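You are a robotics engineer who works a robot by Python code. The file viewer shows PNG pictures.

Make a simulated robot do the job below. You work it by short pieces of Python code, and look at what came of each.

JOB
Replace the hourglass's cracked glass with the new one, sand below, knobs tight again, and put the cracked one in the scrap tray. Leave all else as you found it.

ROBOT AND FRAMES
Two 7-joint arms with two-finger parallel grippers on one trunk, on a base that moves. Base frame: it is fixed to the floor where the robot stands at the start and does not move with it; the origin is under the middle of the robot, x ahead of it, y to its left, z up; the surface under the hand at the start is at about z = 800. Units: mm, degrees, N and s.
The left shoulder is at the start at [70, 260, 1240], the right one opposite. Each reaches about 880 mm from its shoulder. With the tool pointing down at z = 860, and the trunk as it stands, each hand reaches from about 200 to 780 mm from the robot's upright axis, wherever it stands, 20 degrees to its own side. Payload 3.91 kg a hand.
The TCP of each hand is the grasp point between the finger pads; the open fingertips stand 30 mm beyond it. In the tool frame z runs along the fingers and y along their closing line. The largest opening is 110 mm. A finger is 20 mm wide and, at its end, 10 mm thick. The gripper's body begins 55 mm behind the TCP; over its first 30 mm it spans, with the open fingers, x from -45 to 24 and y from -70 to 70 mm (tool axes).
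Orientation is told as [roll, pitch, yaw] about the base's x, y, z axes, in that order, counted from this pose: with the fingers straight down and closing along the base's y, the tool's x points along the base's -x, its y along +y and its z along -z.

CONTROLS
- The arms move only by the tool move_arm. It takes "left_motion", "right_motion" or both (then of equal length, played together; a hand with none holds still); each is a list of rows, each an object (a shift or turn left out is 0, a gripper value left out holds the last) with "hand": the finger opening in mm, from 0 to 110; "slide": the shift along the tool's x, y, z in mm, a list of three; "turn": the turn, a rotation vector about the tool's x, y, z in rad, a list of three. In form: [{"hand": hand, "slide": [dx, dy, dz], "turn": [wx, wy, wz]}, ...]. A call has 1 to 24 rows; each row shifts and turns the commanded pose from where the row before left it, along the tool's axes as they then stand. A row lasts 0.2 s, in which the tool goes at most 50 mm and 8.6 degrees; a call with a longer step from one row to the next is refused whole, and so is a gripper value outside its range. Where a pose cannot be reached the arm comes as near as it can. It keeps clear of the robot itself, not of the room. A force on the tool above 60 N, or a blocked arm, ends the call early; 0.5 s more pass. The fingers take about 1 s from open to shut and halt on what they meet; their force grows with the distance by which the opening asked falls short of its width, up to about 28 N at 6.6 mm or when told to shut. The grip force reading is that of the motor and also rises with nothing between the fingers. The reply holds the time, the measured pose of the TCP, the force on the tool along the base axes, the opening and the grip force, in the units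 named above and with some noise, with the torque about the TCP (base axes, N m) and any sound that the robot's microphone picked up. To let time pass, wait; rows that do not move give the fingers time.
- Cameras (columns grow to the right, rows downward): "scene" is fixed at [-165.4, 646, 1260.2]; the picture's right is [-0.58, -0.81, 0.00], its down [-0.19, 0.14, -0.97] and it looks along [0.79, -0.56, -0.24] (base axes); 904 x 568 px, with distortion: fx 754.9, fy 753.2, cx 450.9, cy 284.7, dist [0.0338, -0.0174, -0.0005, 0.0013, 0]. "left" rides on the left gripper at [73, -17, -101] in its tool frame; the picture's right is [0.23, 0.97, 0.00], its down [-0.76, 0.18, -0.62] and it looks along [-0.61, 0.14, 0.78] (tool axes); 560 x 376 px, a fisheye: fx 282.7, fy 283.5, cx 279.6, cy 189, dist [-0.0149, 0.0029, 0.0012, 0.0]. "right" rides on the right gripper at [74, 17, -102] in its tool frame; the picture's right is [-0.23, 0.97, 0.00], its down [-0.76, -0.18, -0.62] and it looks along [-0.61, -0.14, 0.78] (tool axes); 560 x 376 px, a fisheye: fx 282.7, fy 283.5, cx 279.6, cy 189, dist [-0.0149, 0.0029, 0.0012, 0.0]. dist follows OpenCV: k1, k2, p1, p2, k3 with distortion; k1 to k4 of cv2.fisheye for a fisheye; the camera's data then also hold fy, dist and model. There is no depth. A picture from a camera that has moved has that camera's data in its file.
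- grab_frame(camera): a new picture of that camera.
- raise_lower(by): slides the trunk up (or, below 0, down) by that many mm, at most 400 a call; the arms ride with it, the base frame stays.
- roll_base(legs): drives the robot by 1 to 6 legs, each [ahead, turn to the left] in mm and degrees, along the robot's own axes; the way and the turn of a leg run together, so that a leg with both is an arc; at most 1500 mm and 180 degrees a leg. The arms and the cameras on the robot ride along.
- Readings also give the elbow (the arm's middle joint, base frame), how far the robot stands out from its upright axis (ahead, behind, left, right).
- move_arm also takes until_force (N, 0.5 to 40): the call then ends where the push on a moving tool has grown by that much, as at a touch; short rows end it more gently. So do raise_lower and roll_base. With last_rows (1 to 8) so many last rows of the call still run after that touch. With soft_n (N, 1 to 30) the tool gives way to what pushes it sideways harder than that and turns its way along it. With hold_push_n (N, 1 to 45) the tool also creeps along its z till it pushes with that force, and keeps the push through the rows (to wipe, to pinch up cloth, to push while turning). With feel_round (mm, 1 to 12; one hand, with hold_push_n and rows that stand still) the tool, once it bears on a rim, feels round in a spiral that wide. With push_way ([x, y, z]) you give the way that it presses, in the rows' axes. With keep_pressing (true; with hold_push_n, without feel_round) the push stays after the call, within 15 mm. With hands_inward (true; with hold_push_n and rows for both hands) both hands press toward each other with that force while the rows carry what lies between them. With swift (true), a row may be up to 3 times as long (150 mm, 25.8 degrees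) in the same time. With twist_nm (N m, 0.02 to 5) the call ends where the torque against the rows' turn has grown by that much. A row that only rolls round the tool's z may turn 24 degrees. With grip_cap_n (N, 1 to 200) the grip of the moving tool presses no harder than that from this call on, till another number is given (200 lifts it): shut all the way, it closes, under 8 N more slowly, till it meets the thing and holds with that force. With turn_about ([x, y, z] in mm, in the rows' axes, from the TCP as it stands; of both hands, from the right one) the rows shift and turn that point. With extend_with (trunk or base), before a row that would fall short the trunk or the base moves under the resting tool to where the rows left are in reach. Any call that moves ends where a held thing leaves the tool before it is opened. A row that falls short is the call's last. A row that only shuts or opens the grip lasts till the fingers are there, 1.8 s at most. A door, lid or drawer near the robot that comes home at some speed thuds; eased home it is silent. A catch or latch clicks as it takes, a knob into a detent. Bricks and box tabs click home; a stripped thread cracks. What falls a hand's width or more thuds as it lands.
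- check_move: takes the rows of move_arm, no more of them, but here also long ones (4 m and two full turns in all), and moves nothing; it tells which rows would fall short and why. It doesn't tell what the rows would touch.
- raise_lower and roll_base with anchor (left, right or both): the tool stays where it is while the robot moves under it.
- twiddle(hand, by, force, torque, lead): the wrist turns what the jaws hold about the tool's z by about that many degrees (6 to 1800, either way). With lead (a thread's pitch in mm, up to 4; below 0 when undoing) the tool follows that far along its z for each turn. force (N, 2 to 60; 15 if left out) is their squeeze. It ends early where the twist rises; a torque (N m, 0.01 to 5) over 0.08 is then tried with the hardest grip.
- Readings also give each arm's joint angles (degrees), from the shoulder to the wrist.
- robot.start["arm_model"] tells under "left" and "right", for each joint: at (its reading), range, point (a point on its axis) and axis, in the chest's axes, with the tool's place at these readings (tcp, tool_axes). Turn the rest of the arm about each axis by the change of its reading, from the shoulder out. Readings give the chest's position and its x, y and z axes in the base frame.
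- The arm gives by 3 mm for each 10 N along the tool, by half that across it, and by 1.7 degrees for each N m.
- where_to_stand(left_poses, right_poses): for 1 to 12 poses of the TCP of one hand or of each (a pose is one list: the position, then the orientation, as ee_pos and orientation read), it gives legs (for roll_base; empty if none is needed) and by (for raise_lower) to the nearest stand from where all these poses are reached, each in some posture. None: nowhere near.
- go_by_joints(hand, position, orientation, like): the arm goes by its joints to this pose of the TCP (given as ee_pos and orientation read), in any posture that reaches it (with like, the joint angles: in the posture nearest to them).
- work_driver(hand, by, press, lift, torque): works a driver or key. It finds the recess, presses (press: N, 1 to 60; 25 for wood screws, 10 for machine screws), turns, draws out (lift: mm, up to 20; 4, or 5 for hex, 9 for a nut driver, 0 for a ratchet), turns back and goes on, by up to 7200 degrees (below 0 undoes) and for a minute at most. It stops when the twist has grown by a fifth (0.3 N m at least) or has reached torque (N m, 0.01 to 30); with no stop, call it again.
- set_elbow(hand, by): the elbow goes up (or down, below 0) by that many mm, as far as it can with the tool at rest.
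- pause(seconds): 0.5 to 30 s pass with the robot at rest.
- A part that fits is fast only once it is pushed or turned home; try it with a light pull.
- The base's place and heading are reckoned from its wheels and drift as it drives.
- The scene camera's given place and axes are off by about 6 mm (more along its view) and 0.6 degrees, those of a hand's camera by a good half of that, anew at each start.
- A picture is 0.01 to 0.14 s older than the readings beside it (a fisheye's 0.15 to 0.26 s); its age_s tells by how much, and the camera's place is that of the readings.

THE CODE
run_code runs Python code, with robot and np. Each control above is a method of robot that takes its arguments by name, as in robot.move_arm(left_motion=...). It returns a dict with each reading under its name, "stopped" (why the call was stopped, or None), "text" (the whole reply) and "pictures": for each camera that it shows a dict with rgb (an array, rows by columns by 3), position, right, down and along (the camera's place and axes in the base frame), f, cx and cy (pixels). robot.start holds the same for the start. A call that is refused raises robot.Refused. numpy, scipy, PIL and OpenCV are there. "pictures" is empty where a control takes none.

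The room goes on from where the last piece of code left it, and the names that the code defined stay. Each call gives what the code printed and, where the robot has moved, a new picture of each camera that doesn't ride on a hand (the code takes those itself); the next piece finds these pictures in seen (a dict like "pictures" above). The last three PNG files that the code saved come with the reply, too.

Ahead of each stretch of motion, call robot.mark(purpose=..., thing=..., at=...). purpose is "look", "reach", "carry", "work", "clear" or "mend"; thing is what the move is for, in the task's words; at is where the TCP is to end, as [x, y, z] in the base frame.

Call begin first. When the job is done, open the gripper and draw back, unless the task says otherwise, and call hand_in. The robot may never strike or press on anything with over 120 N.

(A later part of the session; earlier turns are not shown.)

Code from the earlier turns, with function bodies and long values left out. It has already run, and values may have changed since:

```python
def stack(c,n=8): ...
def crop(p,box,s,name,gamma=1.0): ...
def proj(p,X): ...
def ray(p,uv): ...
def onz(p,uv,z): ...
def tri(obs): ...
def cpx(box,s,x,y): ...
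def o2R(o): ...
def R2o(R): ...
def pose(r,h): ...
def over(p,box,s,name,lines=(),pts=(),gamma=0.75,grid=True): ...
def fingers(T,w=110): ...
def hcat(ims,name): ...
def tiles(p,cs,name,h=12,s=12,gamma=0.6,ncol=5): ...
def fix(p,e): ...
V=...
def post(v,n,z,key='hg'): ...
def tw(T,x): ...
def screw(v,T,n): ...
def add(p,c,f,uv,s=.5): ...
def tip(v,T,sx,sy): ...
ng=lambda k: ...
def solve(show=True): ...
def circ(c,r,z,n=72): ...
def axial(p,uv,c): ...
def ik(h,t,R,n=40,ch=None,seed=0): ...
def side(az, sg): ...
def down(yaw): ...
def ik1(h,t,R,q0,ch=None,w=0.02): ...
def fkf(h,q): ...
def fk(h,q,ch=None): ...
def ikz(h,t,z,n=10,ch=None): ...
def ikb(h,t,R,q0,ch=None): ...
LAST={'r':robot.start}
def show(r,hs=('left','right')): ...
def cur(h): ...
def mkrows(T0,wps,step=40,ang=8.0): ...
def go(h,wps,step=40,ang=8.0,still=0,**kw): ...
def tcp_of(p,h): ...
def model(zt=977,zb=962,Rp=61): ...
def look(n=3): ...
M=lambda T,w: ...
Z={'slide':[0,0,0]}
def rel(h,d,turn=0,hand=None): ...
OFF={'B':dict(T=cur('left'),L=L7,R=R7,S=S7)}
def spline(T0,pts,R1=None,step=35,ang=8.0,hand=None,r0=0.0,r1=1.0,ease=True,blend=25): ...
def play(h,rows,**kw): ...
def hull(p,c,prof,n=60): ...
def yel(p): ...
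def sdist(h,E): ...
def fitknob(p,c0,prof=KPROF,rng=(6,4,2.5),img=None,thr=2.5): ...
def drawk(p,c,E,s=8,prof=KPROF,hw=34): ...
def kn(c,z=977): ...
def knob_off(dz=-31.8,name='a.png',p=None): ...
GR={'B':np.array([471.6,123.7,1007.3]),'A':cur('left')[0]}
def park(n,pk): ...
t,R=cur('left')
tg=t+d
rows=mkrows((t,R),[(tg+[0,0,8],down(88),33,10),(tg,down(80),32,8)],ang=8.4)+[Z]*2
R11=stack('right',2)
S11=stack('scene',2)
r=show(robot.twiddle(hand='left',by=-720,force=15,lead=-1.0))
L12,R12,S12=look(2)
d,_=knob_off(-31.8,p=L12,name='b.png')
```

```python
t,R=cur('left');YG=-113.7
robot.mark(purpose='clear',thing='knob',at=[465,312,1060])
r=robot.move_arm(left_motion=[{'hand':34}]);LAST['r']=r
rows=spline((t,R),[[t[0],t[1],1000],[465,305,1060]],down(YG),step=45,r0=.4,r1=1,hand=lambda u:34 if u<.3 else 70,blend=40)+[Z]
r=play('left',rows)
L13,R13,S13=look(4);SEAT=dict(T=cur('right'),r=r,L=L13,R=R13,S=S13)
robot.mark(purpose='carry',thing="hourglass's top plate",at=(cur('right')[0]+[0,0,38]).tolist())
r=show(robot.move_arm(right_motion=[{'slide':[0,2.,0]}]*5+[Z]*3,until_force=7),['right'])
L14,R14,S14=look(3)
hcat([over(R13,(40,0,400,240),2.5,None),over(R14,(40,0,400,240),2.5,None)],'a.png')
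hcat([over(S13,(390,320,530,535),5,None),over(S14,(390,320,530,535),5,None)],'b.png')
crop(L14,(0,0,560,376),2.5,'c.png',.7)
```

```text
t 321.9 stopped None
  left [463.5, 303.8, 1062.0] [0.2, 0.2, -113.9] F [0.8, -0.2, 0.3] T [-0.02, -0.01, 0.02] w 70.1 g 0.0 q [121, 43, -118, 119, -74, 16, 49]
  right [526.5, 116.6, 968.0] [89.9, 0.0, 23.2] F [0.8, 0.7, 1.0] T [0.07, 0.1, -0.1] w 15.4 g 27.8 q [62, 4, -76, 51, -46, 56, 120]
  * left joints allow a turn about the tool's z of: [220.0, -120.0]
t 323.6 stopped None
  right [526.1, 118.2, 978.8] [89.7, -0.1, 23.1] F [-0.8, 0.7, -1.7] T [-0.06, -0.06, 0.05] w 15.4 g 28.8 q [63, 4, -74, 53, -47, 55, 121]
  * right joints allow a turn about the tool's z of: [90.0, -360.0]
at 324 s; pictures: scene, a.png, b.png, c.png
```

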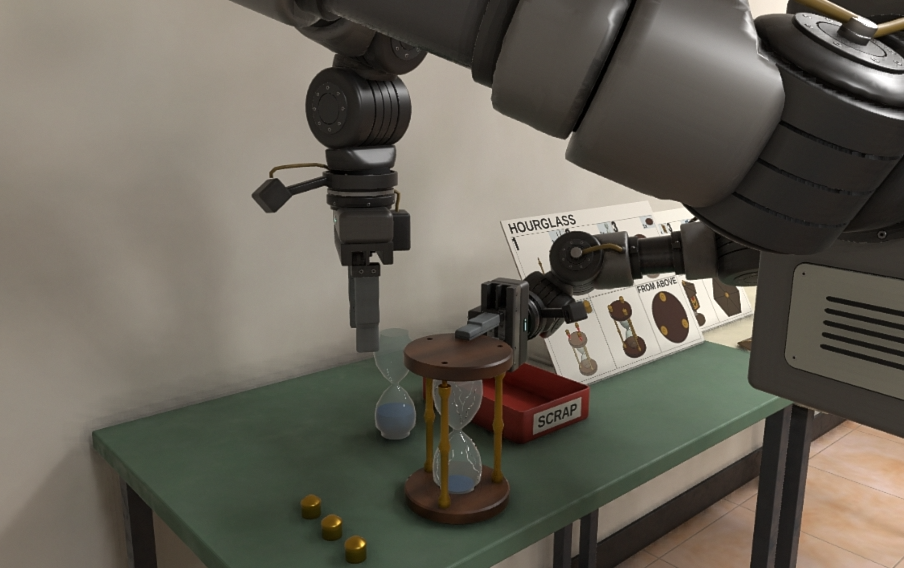

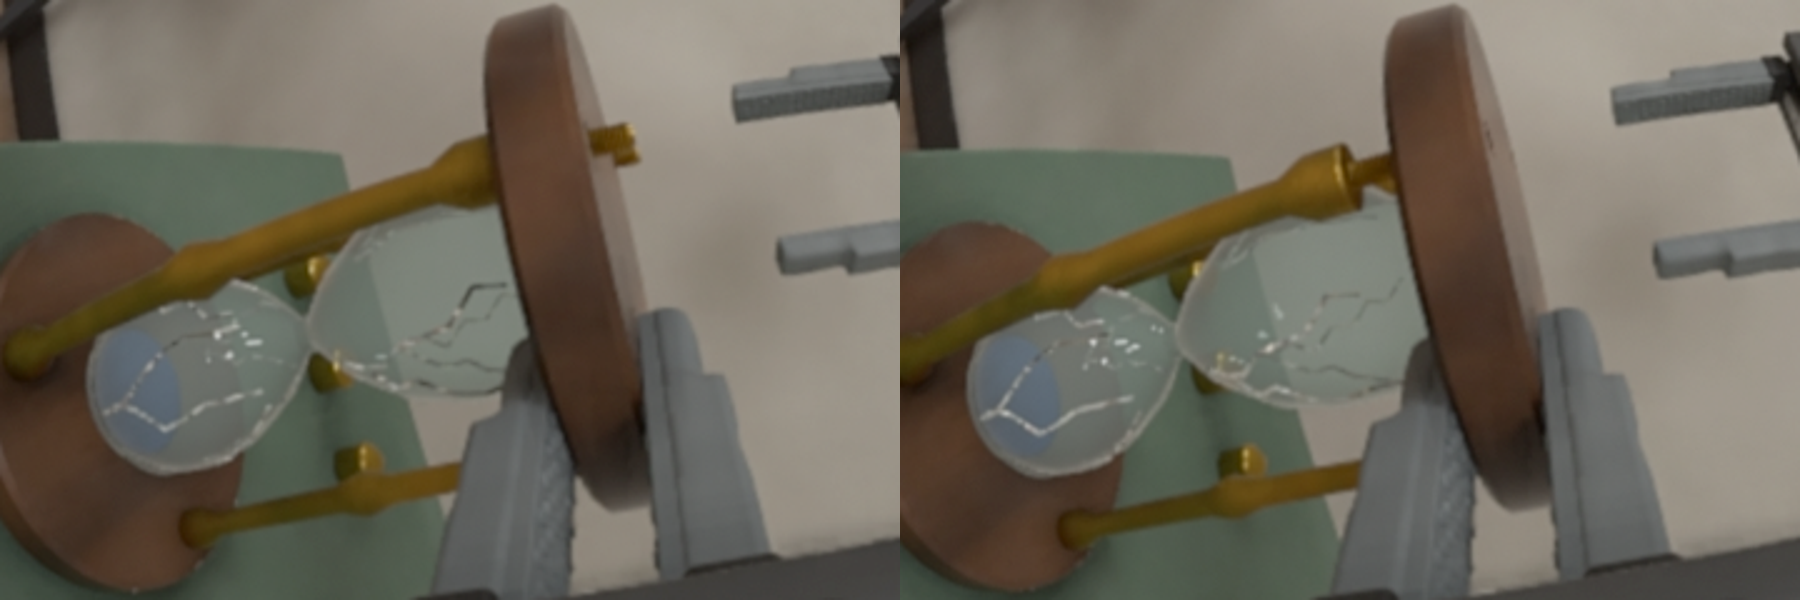

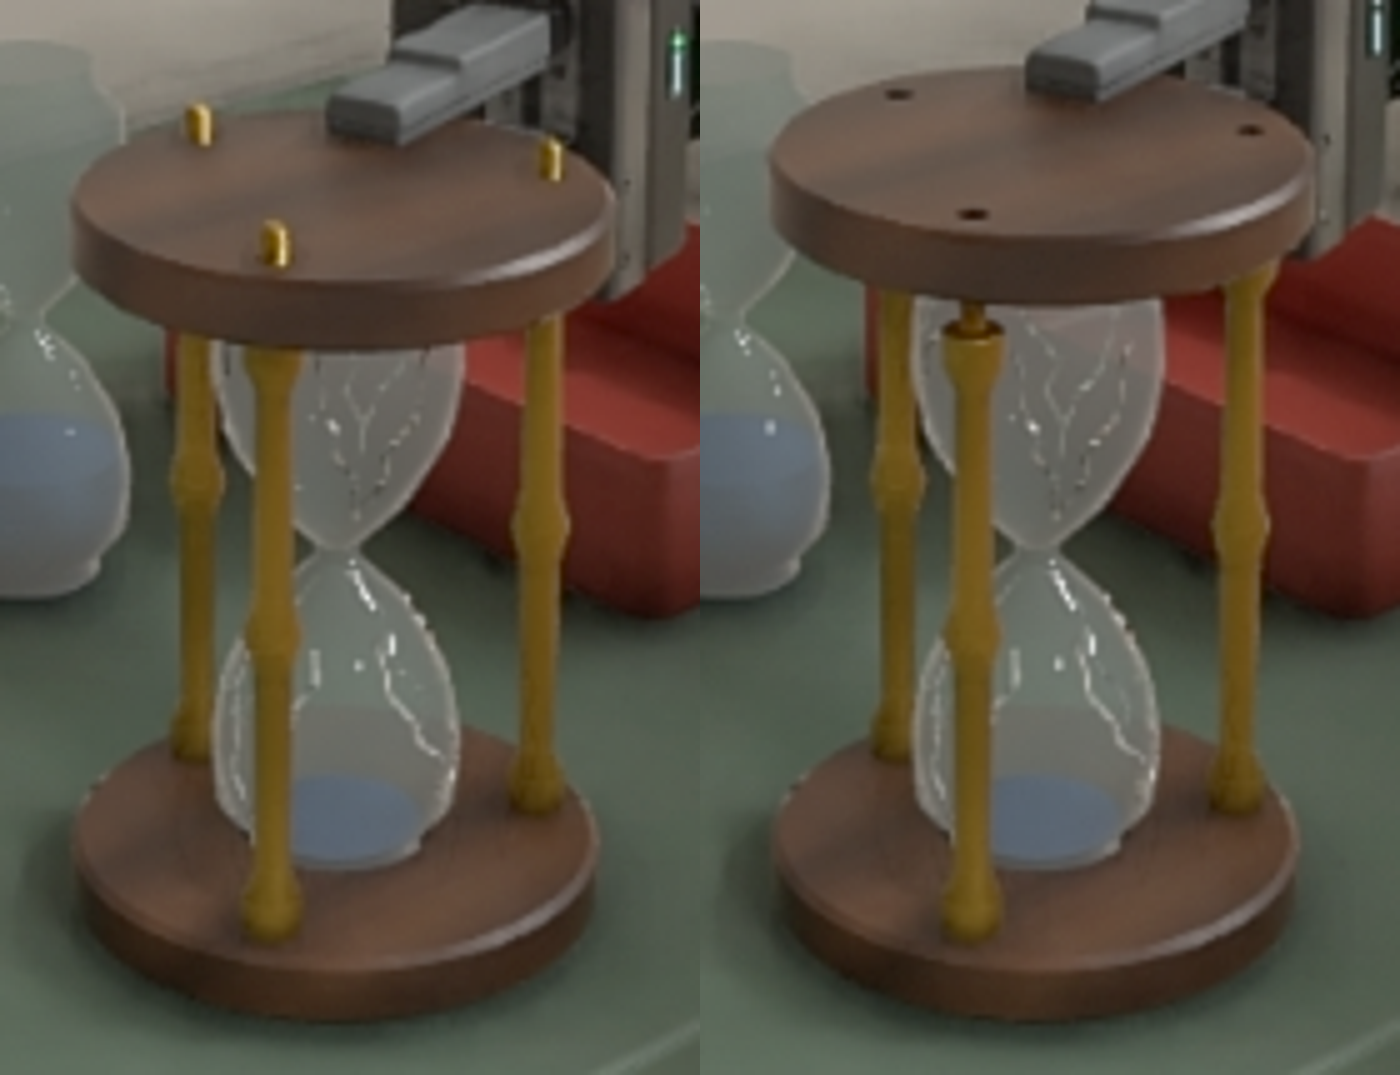

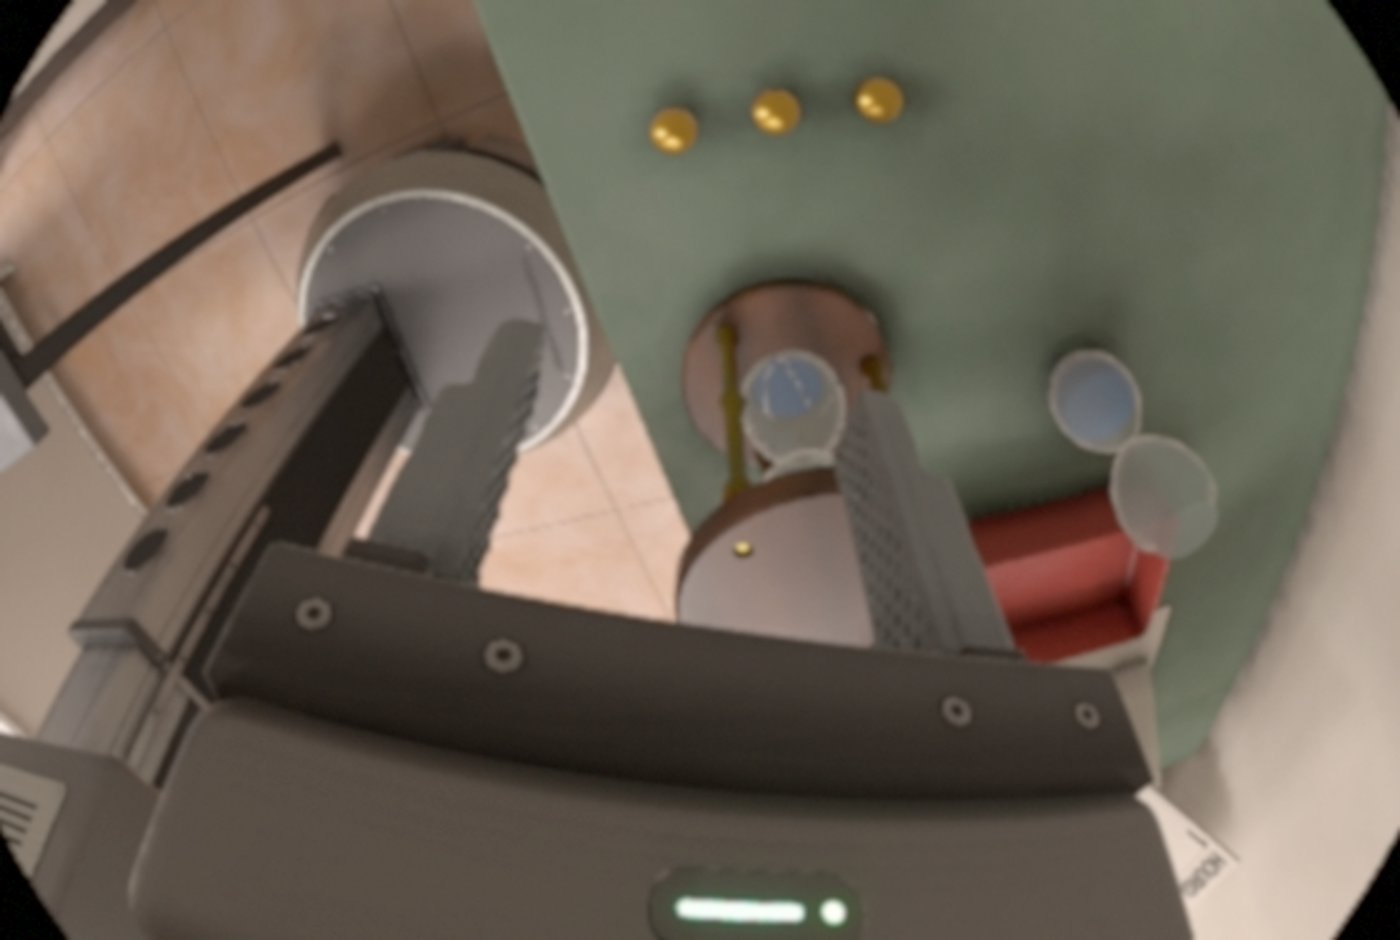

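```python
MID=dict(T=cur('right'),R=R14,S=S14)
r=show(robot.move_arm(right_motion=[{'slide':[0,3.,0]}]*6+[Z]*3,until_force=5),['right'])
L15,R15,S15=look(4);TOP=dict(T=cur('right'),R=R15,S=S15,L=L15)
over(R15,(20,0,400,260),3.5,'a.png')
over(S15,(390,300,530,535),5,'b.png')
```

```text
t 325.6 stopped None
  right [527.6, 118.1, 996.0] [89.7, -0.1, 23.1] F [0.9, 0.6, -1.4] T [-0.06, -0.06, 0.01] w 15.4 g 27.9 q [63, 5, -72, 56, -48, 52, 123]
  * right joints allow a turn about the tool's z of: [80.0, -360.0]
at 326 s; pictures: scene, a.png, b.png
```

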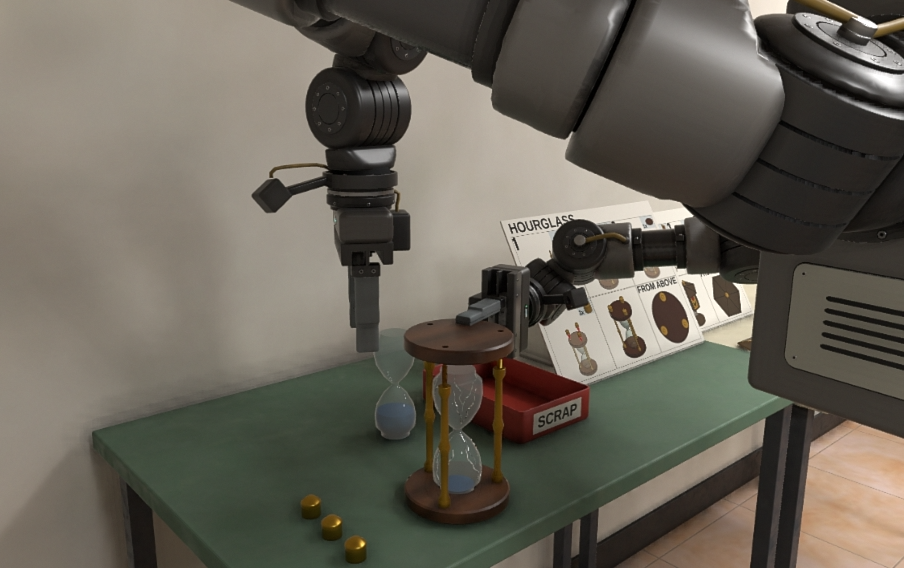

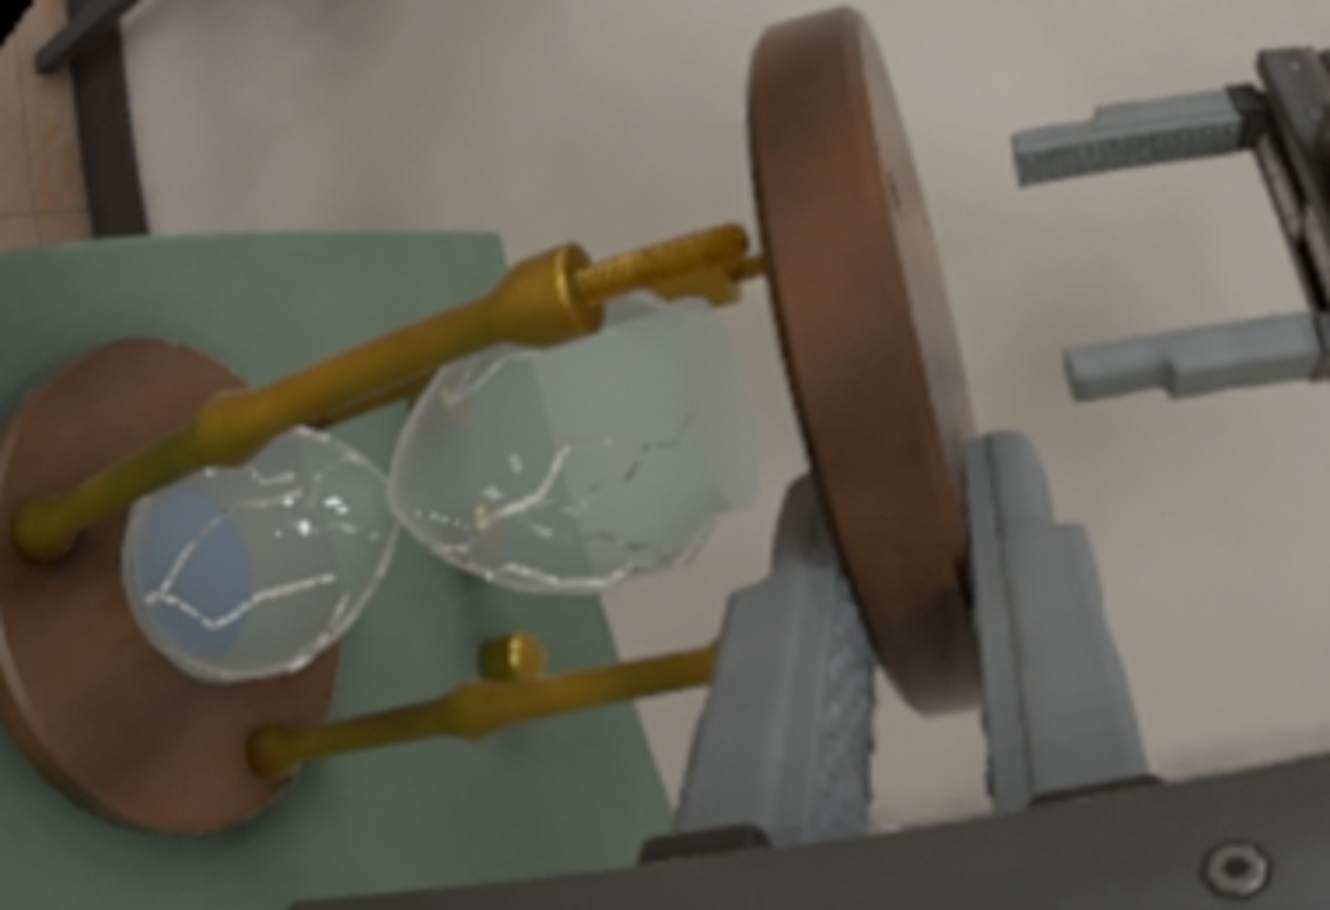

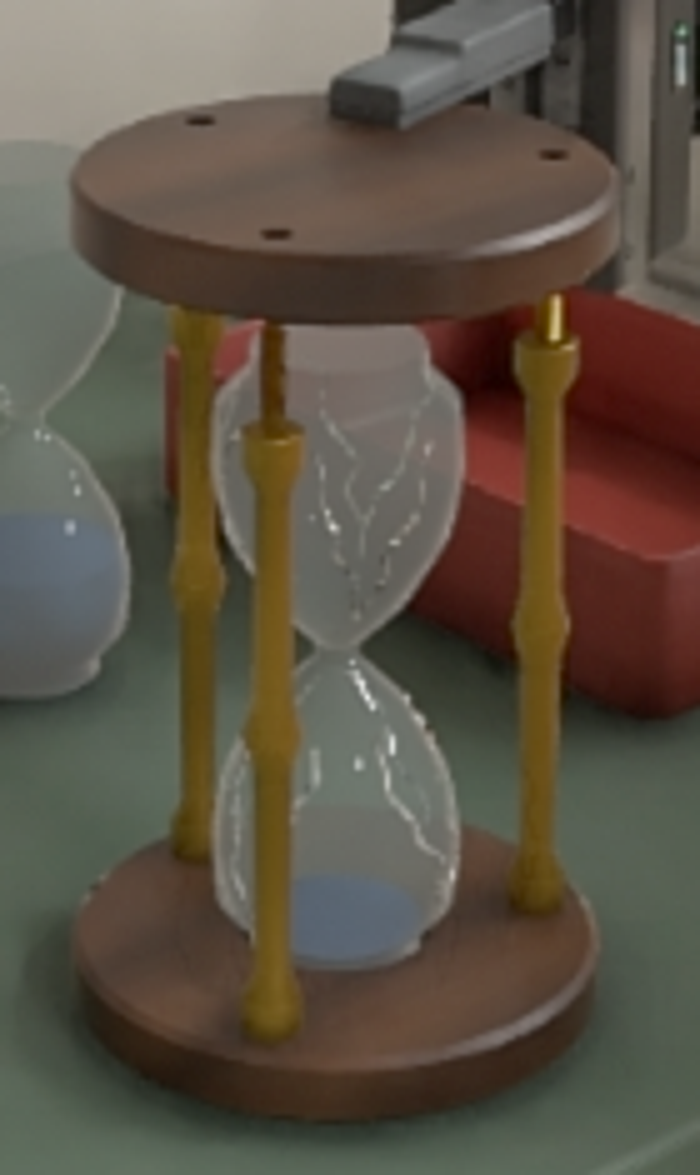

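```python
t,R=cur('right');AW=np.array([470,-115,1012.])
robot.mark(purpose='carry',thing="hourglass's top plate",at=AW.tolist())
rowsAway=spline((t,R),[[t[0],t[1],1012],AW],None,step=35,blend=8)
rowsAway=[{'slide':(R.T@np.array([0,0,5.])).tolist()}]*2+spline((t+[0,0,10],R),[[t[0],t[1]-8,1012],AW],None,step=35,blend=6)
print(robot.check_move(right_motion=rowsAway)['text'])
r=play('right',rowsAway+[Z])
OG=np.array([490.3,169.3])
robot.mark(purpose='reach',thing='cracked glass',at=[OG[0],OG[1],953])
t,R=cur('left')
rows=spline((t,R),[[OG[0],OG[1],1062],[OG[0],OG[1],1025]],down(YG),step=35,hand=70,blend=30)+[Z]*3
r=play('left',rows)
L16,R16,S16=look(3)
crop(L16,(140,0,420,260),4.5,'a.png',.7)
crop(R16,(0,0,560,376),2.5,'b.png',.7)
```

```text
every row is in reach
t 328.4 stopped None
  left [463.3, 303.4, 1062.0] [0.2, 0.3, -113.8] F [-0.3, -0.1, 0.5] T [-0.02, -0.02, 0.0] w 70.1 g 0.1 q [120, 43, -118, 119, -74, 16, 50]
  right [470.3, -113.3, 1010.6] [89.8, -0.2, 23.1] F [0.0, -0.3, -1.2] T [-0.02, -0.06, -0.02] w 15.4 g 27.7 q [54, 38, -61, 87, -56, 57, 122]
  * right joints allow a turn about the tool's z of: [60.0, -350.0]
t 330.6 stopped None
  left [489.1, 170.8, 1023.0] [-0.2, -0.1, -113.8] F [0.2, 0.1, 0.4] T [-0.02, -0.01, 0.02] w 70.1 g 0.0 q [112, 23, -115, 111, -68, 14, 62]
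  right [469.0, -113.2, 1011.6] [89.7, -0.1, 23.1] F [-0.3, 0.2, -0.8] T [-0.06, -0.03, -0.01] w 15.4 g 28.2 q [55, 38, -61, 86, -56, 57, 122]
  * left joints allow a turn about the tool's z of: [240.0, -110.0]
at 331 s; pictures: scene, a.png, b.png
```

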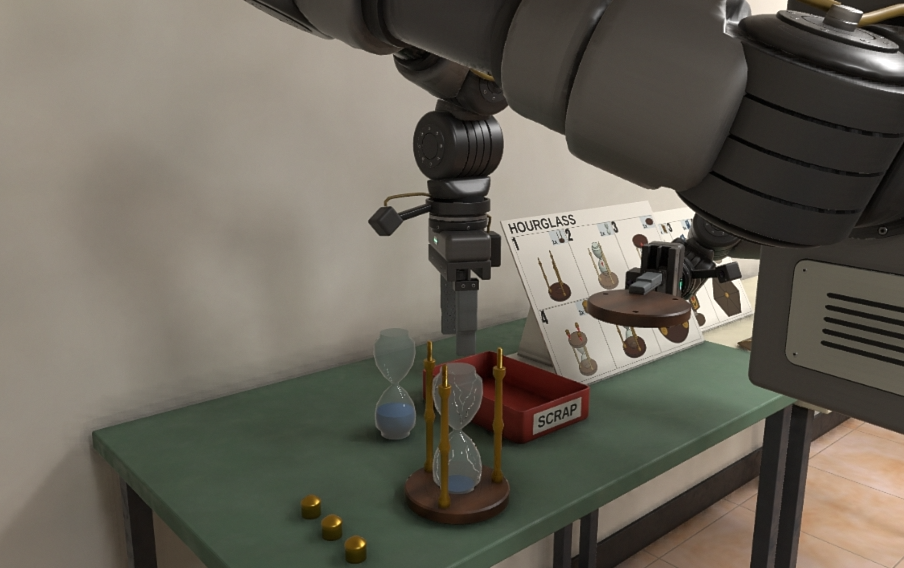

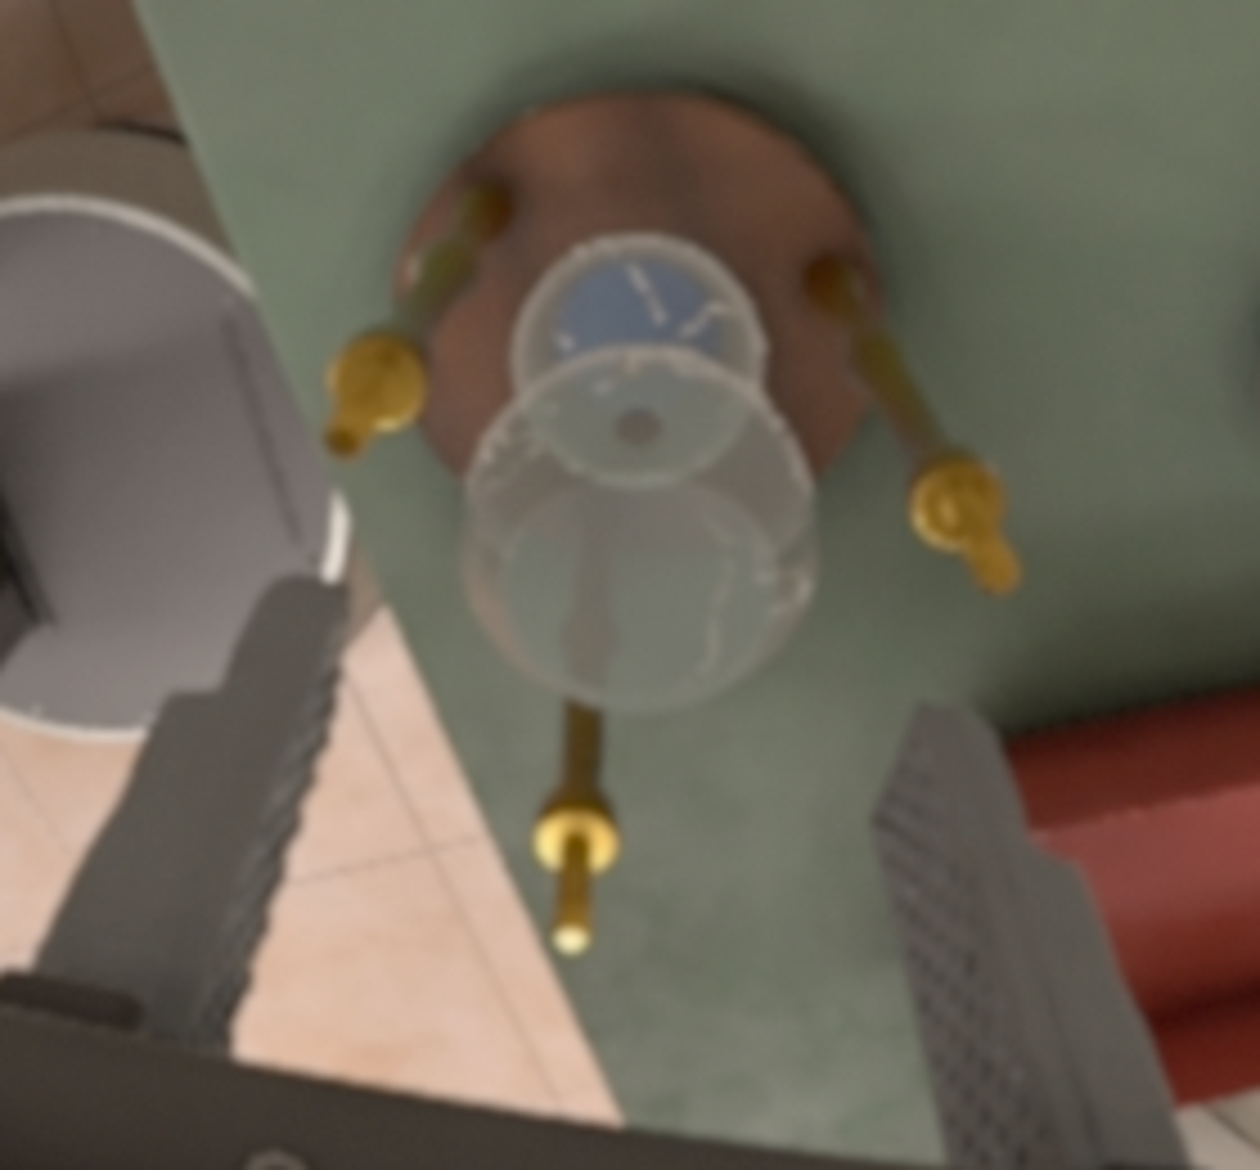

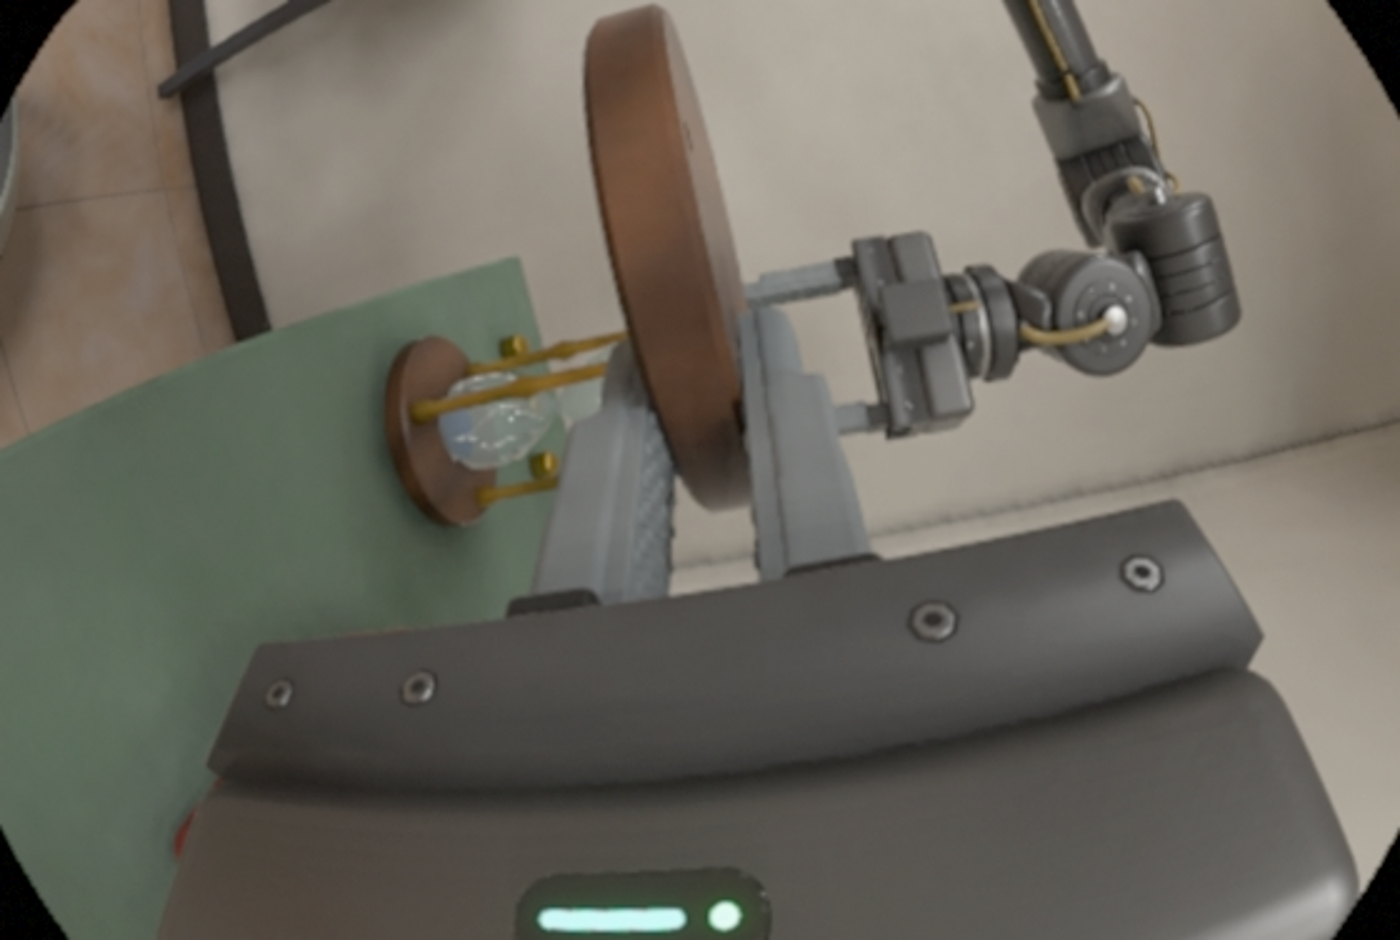

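```python
def tooloff(p,X,zref=None):
    T=tcp_of(p,'left');x=T[1].T@(np.array(X)-T[0]);return x
Lf=fix(L16,V['el']);T=tcp_of(L16,'left');print(T[0],R2o(T[1]),cur('left')[0])
q=lambda x,y:cpx((140,0),4.5,x,y)
dz=T[0][2]-cur('left')[0][2]
for z in(961+dz,):
    pts=np.array([onz(Lf,q(*u),z) for u in[(377,381),(577,842),(957,502)]]);c=pts.mean(0);print(pts,c,np.linalg.norm(pts-c,axis=1),tooloff(L16,c))
    print(np.degrees(np.arctan2(*(pts-c)[:,1::-1].T)))
pts=np.array([onz(Lf,q(*u),822+dz) for u in[(487,203),(829,280)]]);print(pts)
print('waist',onz(Lf,q(636,427),889+dz),tooloff(L16,onz(Lf,q(636,427),889+dz)))
# glass profile from the scene picture
Sf=fix(S16,V['es'])
im=over(Sf,(425,355,495,500),9,'b.png',[])
GP=[(20,0),(20,5.5),(24.5,11),(28,19),(28.6,26),(27.5,35),(23.5,48),(15,62),(4,74)]
GP=GP+[(r_,148-z) for r_,z in GP[-2::-1]]
def glass(c,z0):return [circ(c,r_,z0+z) for r_,z in GP]
over(Lf,(140,0,420,260),4.5,'a.png',glass(c,815+dz))
over(Sf,(425,355,495,500),9,'c.png',glass([490,169.5],815))
```

```text
[ 490.   169.1 1023.8] [  -0.    -0.2 -113.9] [ 489.1  170.8 1023. ]
[[462.3 207.9 961.8]
 [472.4 124.6 961.8]
 [538.9 175.2 961.8]] [491.2 169.2 961.8] [48.3 48.4 48.1] [ 0.8  1.1 62. ]
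[ 126.8 -112.8    7.1]
[[462.8 209.3 822.8]
 [539.4 175.5 822.8]]
waist [490.8 168.6 889.8] [  0.2   1.  134. ]
at 331 s; pictures: b.png, a.png, c.png
```

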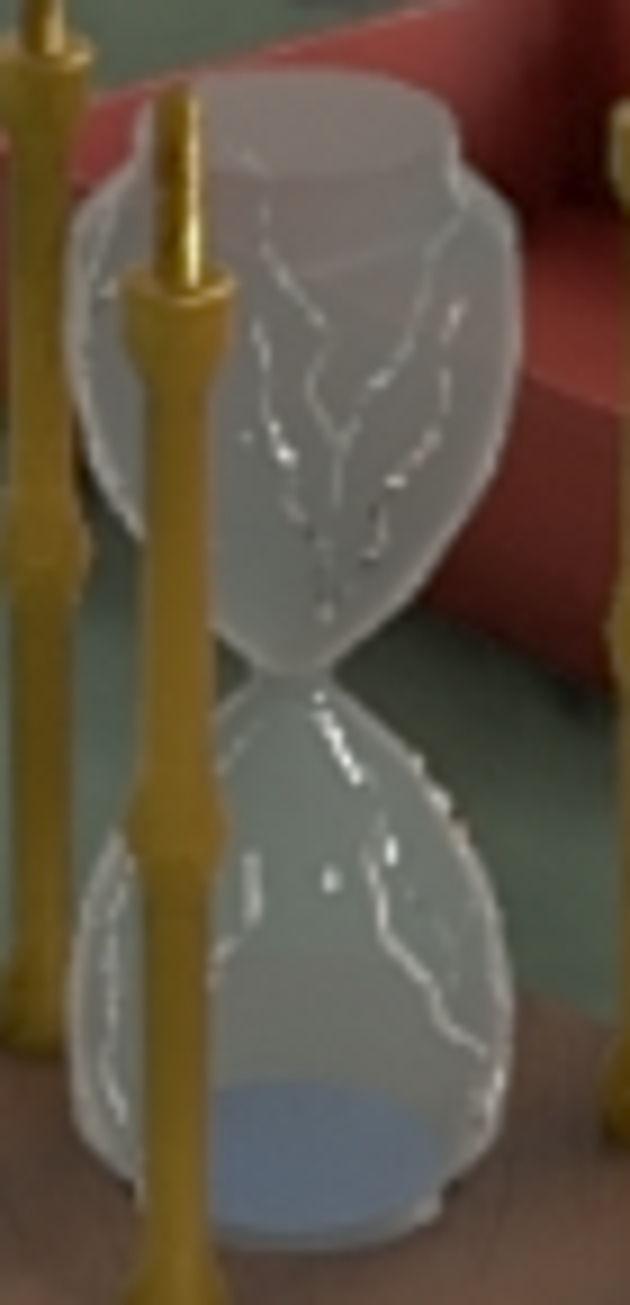

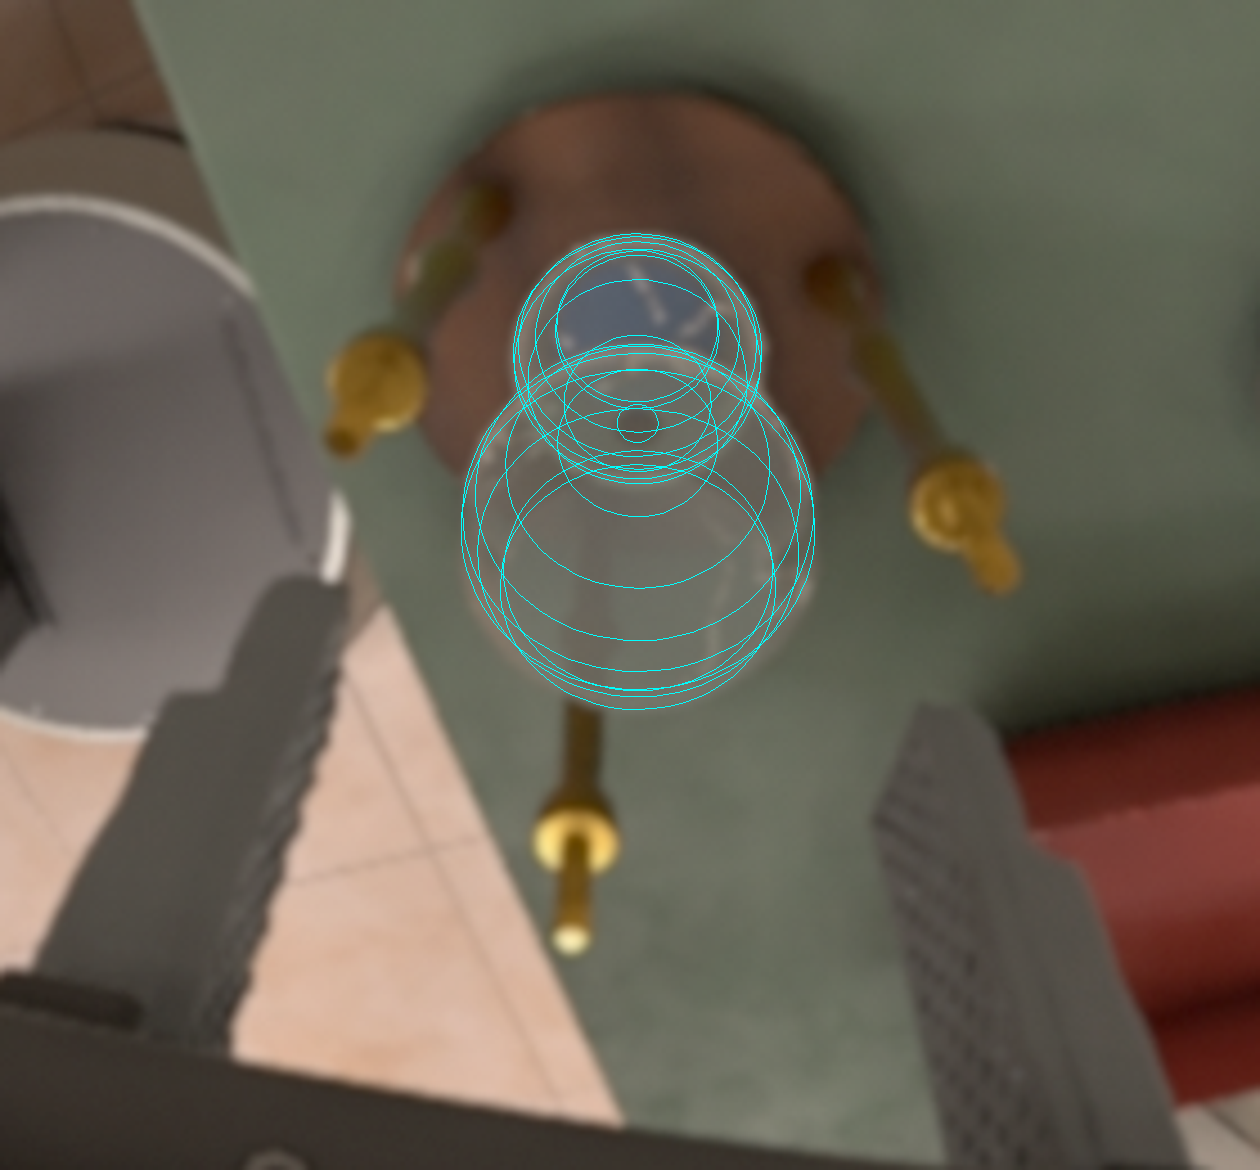

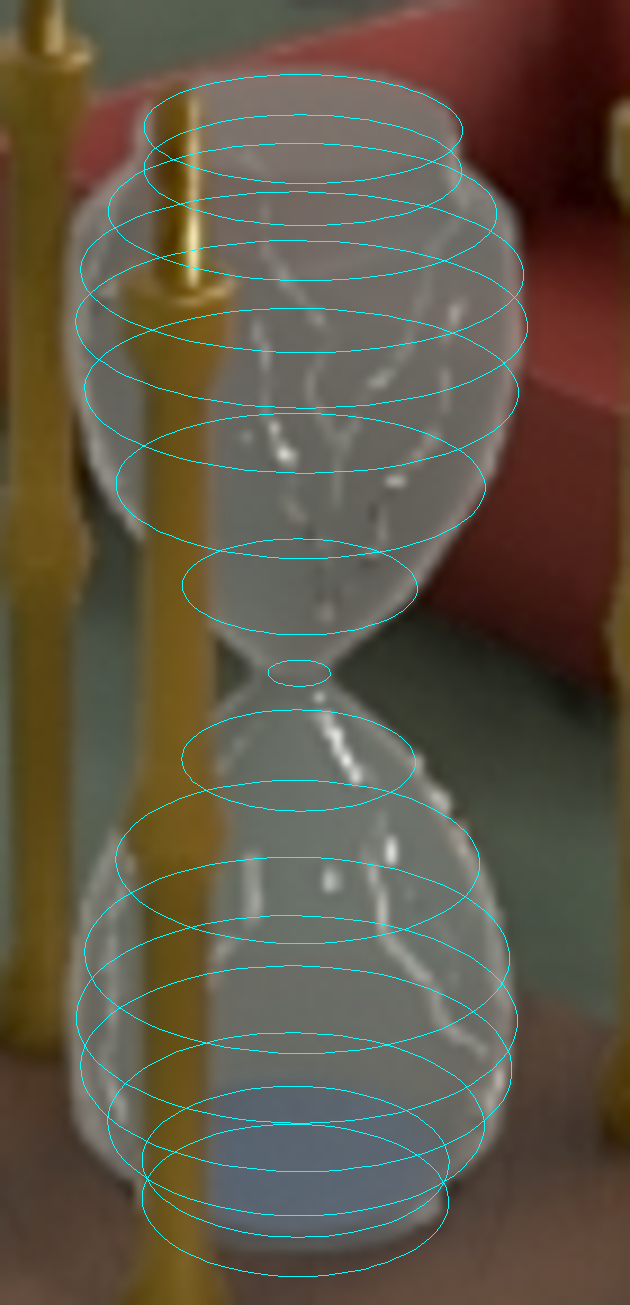

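```python
t,R=cur('left');tg=t+R@np.array([-0.1,1.6,0]);tg[2]=951
rows=spline((t,R),[[tg[0],tg[1],1010],tg],down(YG+0.6),step=16,hand=66,blend=5,r1=.4)+[Z]*3
r=play('left',rows)
L17,R17,S17=look(3)
Lf=fix(L17,V['el']);T=tcp_of(L17,'left')
def ax(T,dx=0.9,dy=-0.55):return (T[0]+T[1]@np.array([dx,dy,15]))
over(Lf,(120,0,440,300),4,'a.png',[circ(ax(T),r_,T[0][2]-136+z) for r_,z in[(28.6,26),(4,74),(28.6,122),(20,148)]])
over(fix(S17,V['es']),(400,300,520,520),5.5,'b.png',[])
```

```text
t 332.5 stopped None
  left [491.5, 168.1, 951.0] [-0.2, -0.2, -113.4] F [-0.6, -0.4, -0.2] T [0.01, 0.01, -0.02] w 66.1 g 0.0 q [103, 22, -117, 108, -65, 6, 61]
  right [468.8, -113.2, 1011.6] [89.7, -0.1, 23.1] F [-0.8, -0.1, -1.3] T [-0.08, -0.05, 0.0] w 15.4 g 27.7 q [55, 38, -62, 86, -56, 57, 122]
  * left joints allow a turn about the tool's z of: [240.0, -110.0]
at 333 s; pictures: scene, a.png, b.png
```

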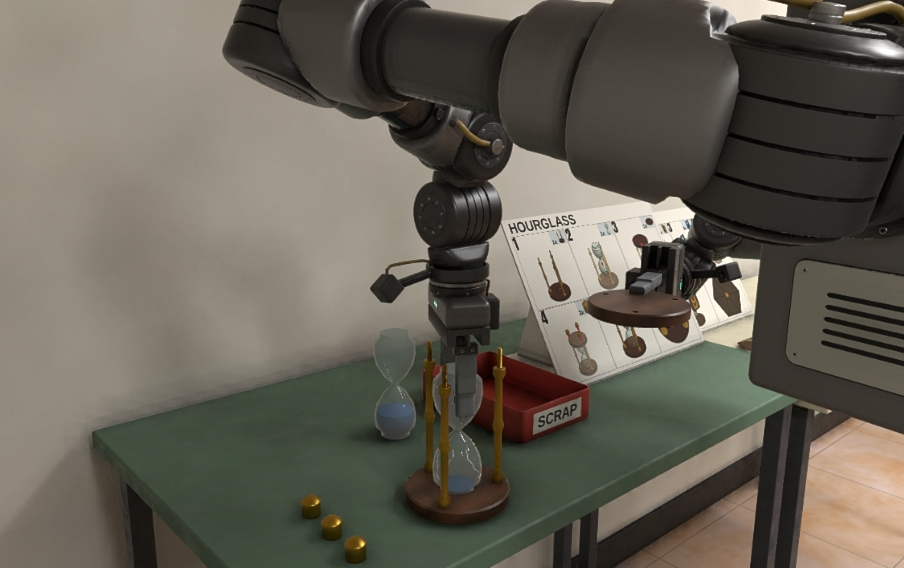

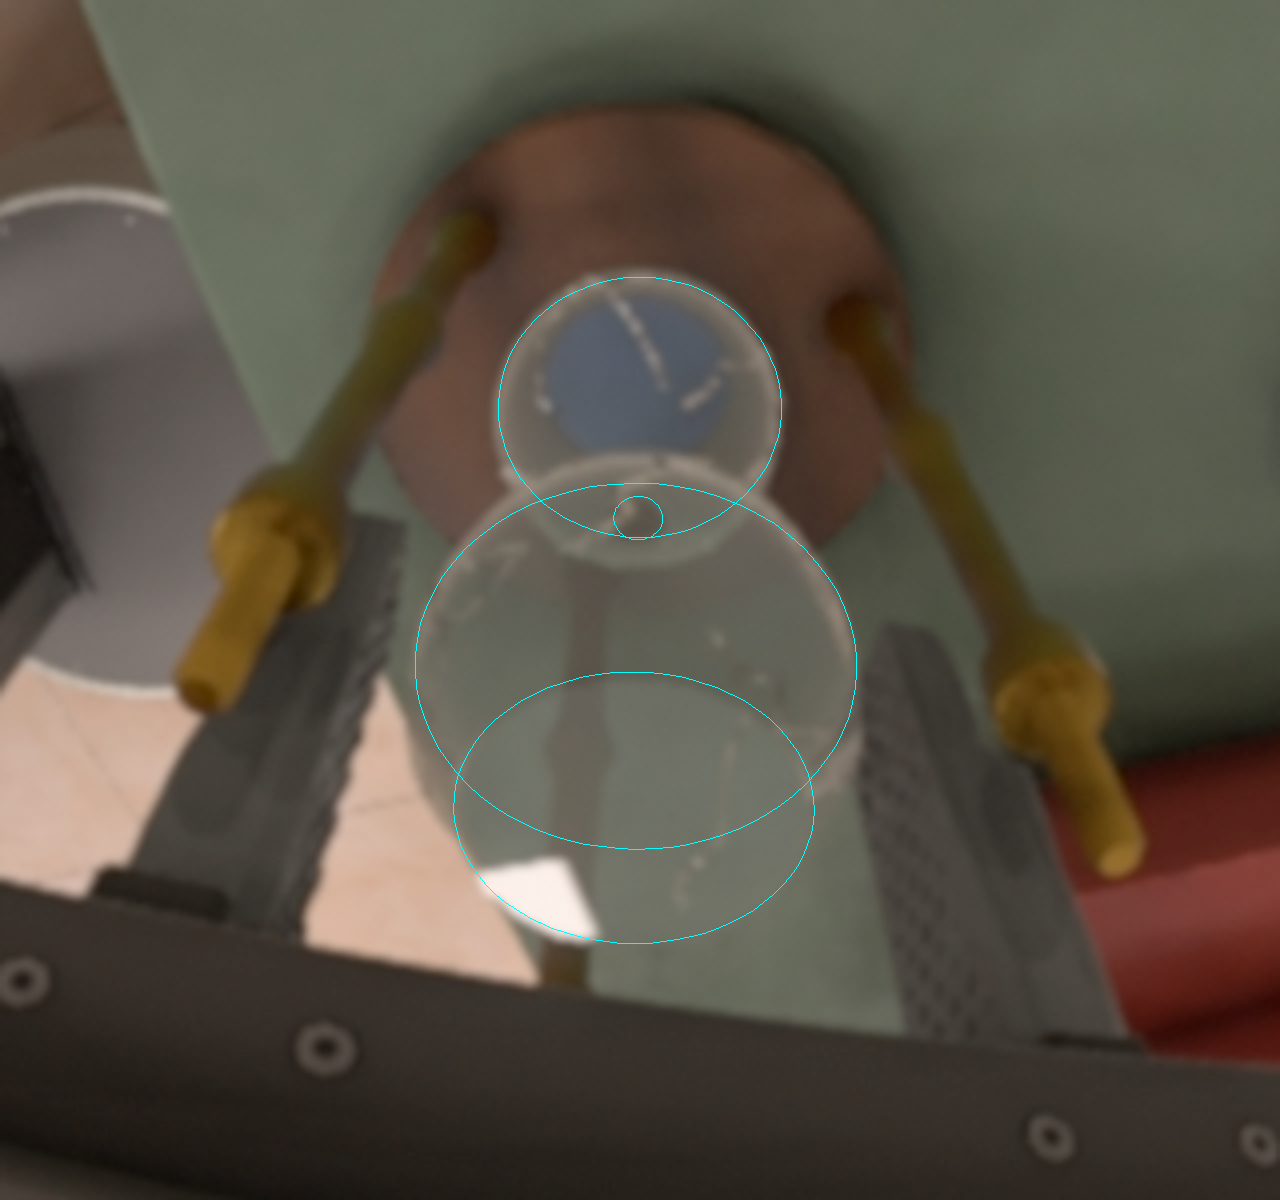

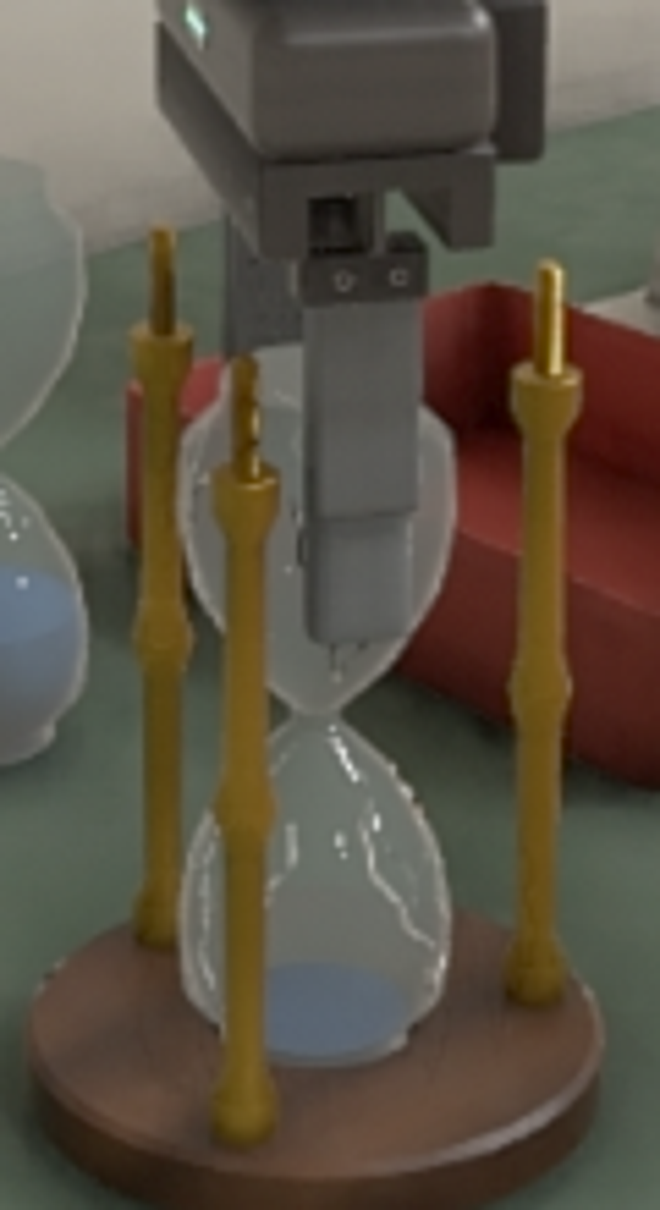

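```python
r=show(robot.move_arm(left_motion=[{'hand':0},Z,Z],grip_cap_n=10),['left'])
L18,R18,S18=look(4);GSEAT=dict(T=cur('left'),r=r,L=L18,R=R18,S=S18)
robot.mark(purpose='carry',thing='cracked glass',at=[612,-28,942])
if 52<r['left_width']<60:
    r=show(robot.move_arm(left_motion=[{'slide':[0,0,-2.5]}]*2+[{'slide':[0,0,-4]}]*2+[Z]*2,until_force=5),['left'])
L19,R19,S19=look(4);GUP=dict(T=cur('left'),r=r,L=L19,R=R19,S=S19)
hcat([over(L18,(180,10,400,260),3.5,None),over(L19,(180,10,400,260),3.5,None)],'a.png')
hcat([over(S18,(400,320,520,530),5.5,None),over(S19,(400,320,520,530),5.5,None)],'b.png')
```

```text
t 333.9 stopped None
  left [491.6, 167.6, 950.6] [-0.1, 0.0, -113.0] F [-0.4, 0.0, 0.5] T [0.0, 0.05, -0.02] w 56.6 g 8.0 q [103, 22, -117, 108, -66, 5, 62]
  * left joints allow a turn about the tool's z of: [240.0, -110.0]
t 335.5 stopped None
  left [492.2, 169.6, 964.1] [-0.1, 0.0, -112.9] F [0.7, -0.9, -0.8] T [-0.04, 0.02, 0.01] w 56.6 g 8.2 q [105, 22, -117, 109, -66, 7, 62]
  * left joints allow a turn about the tool's z of: [240.0, -110.0]
at 335 s; pictures: scene, a.png, b.png
```

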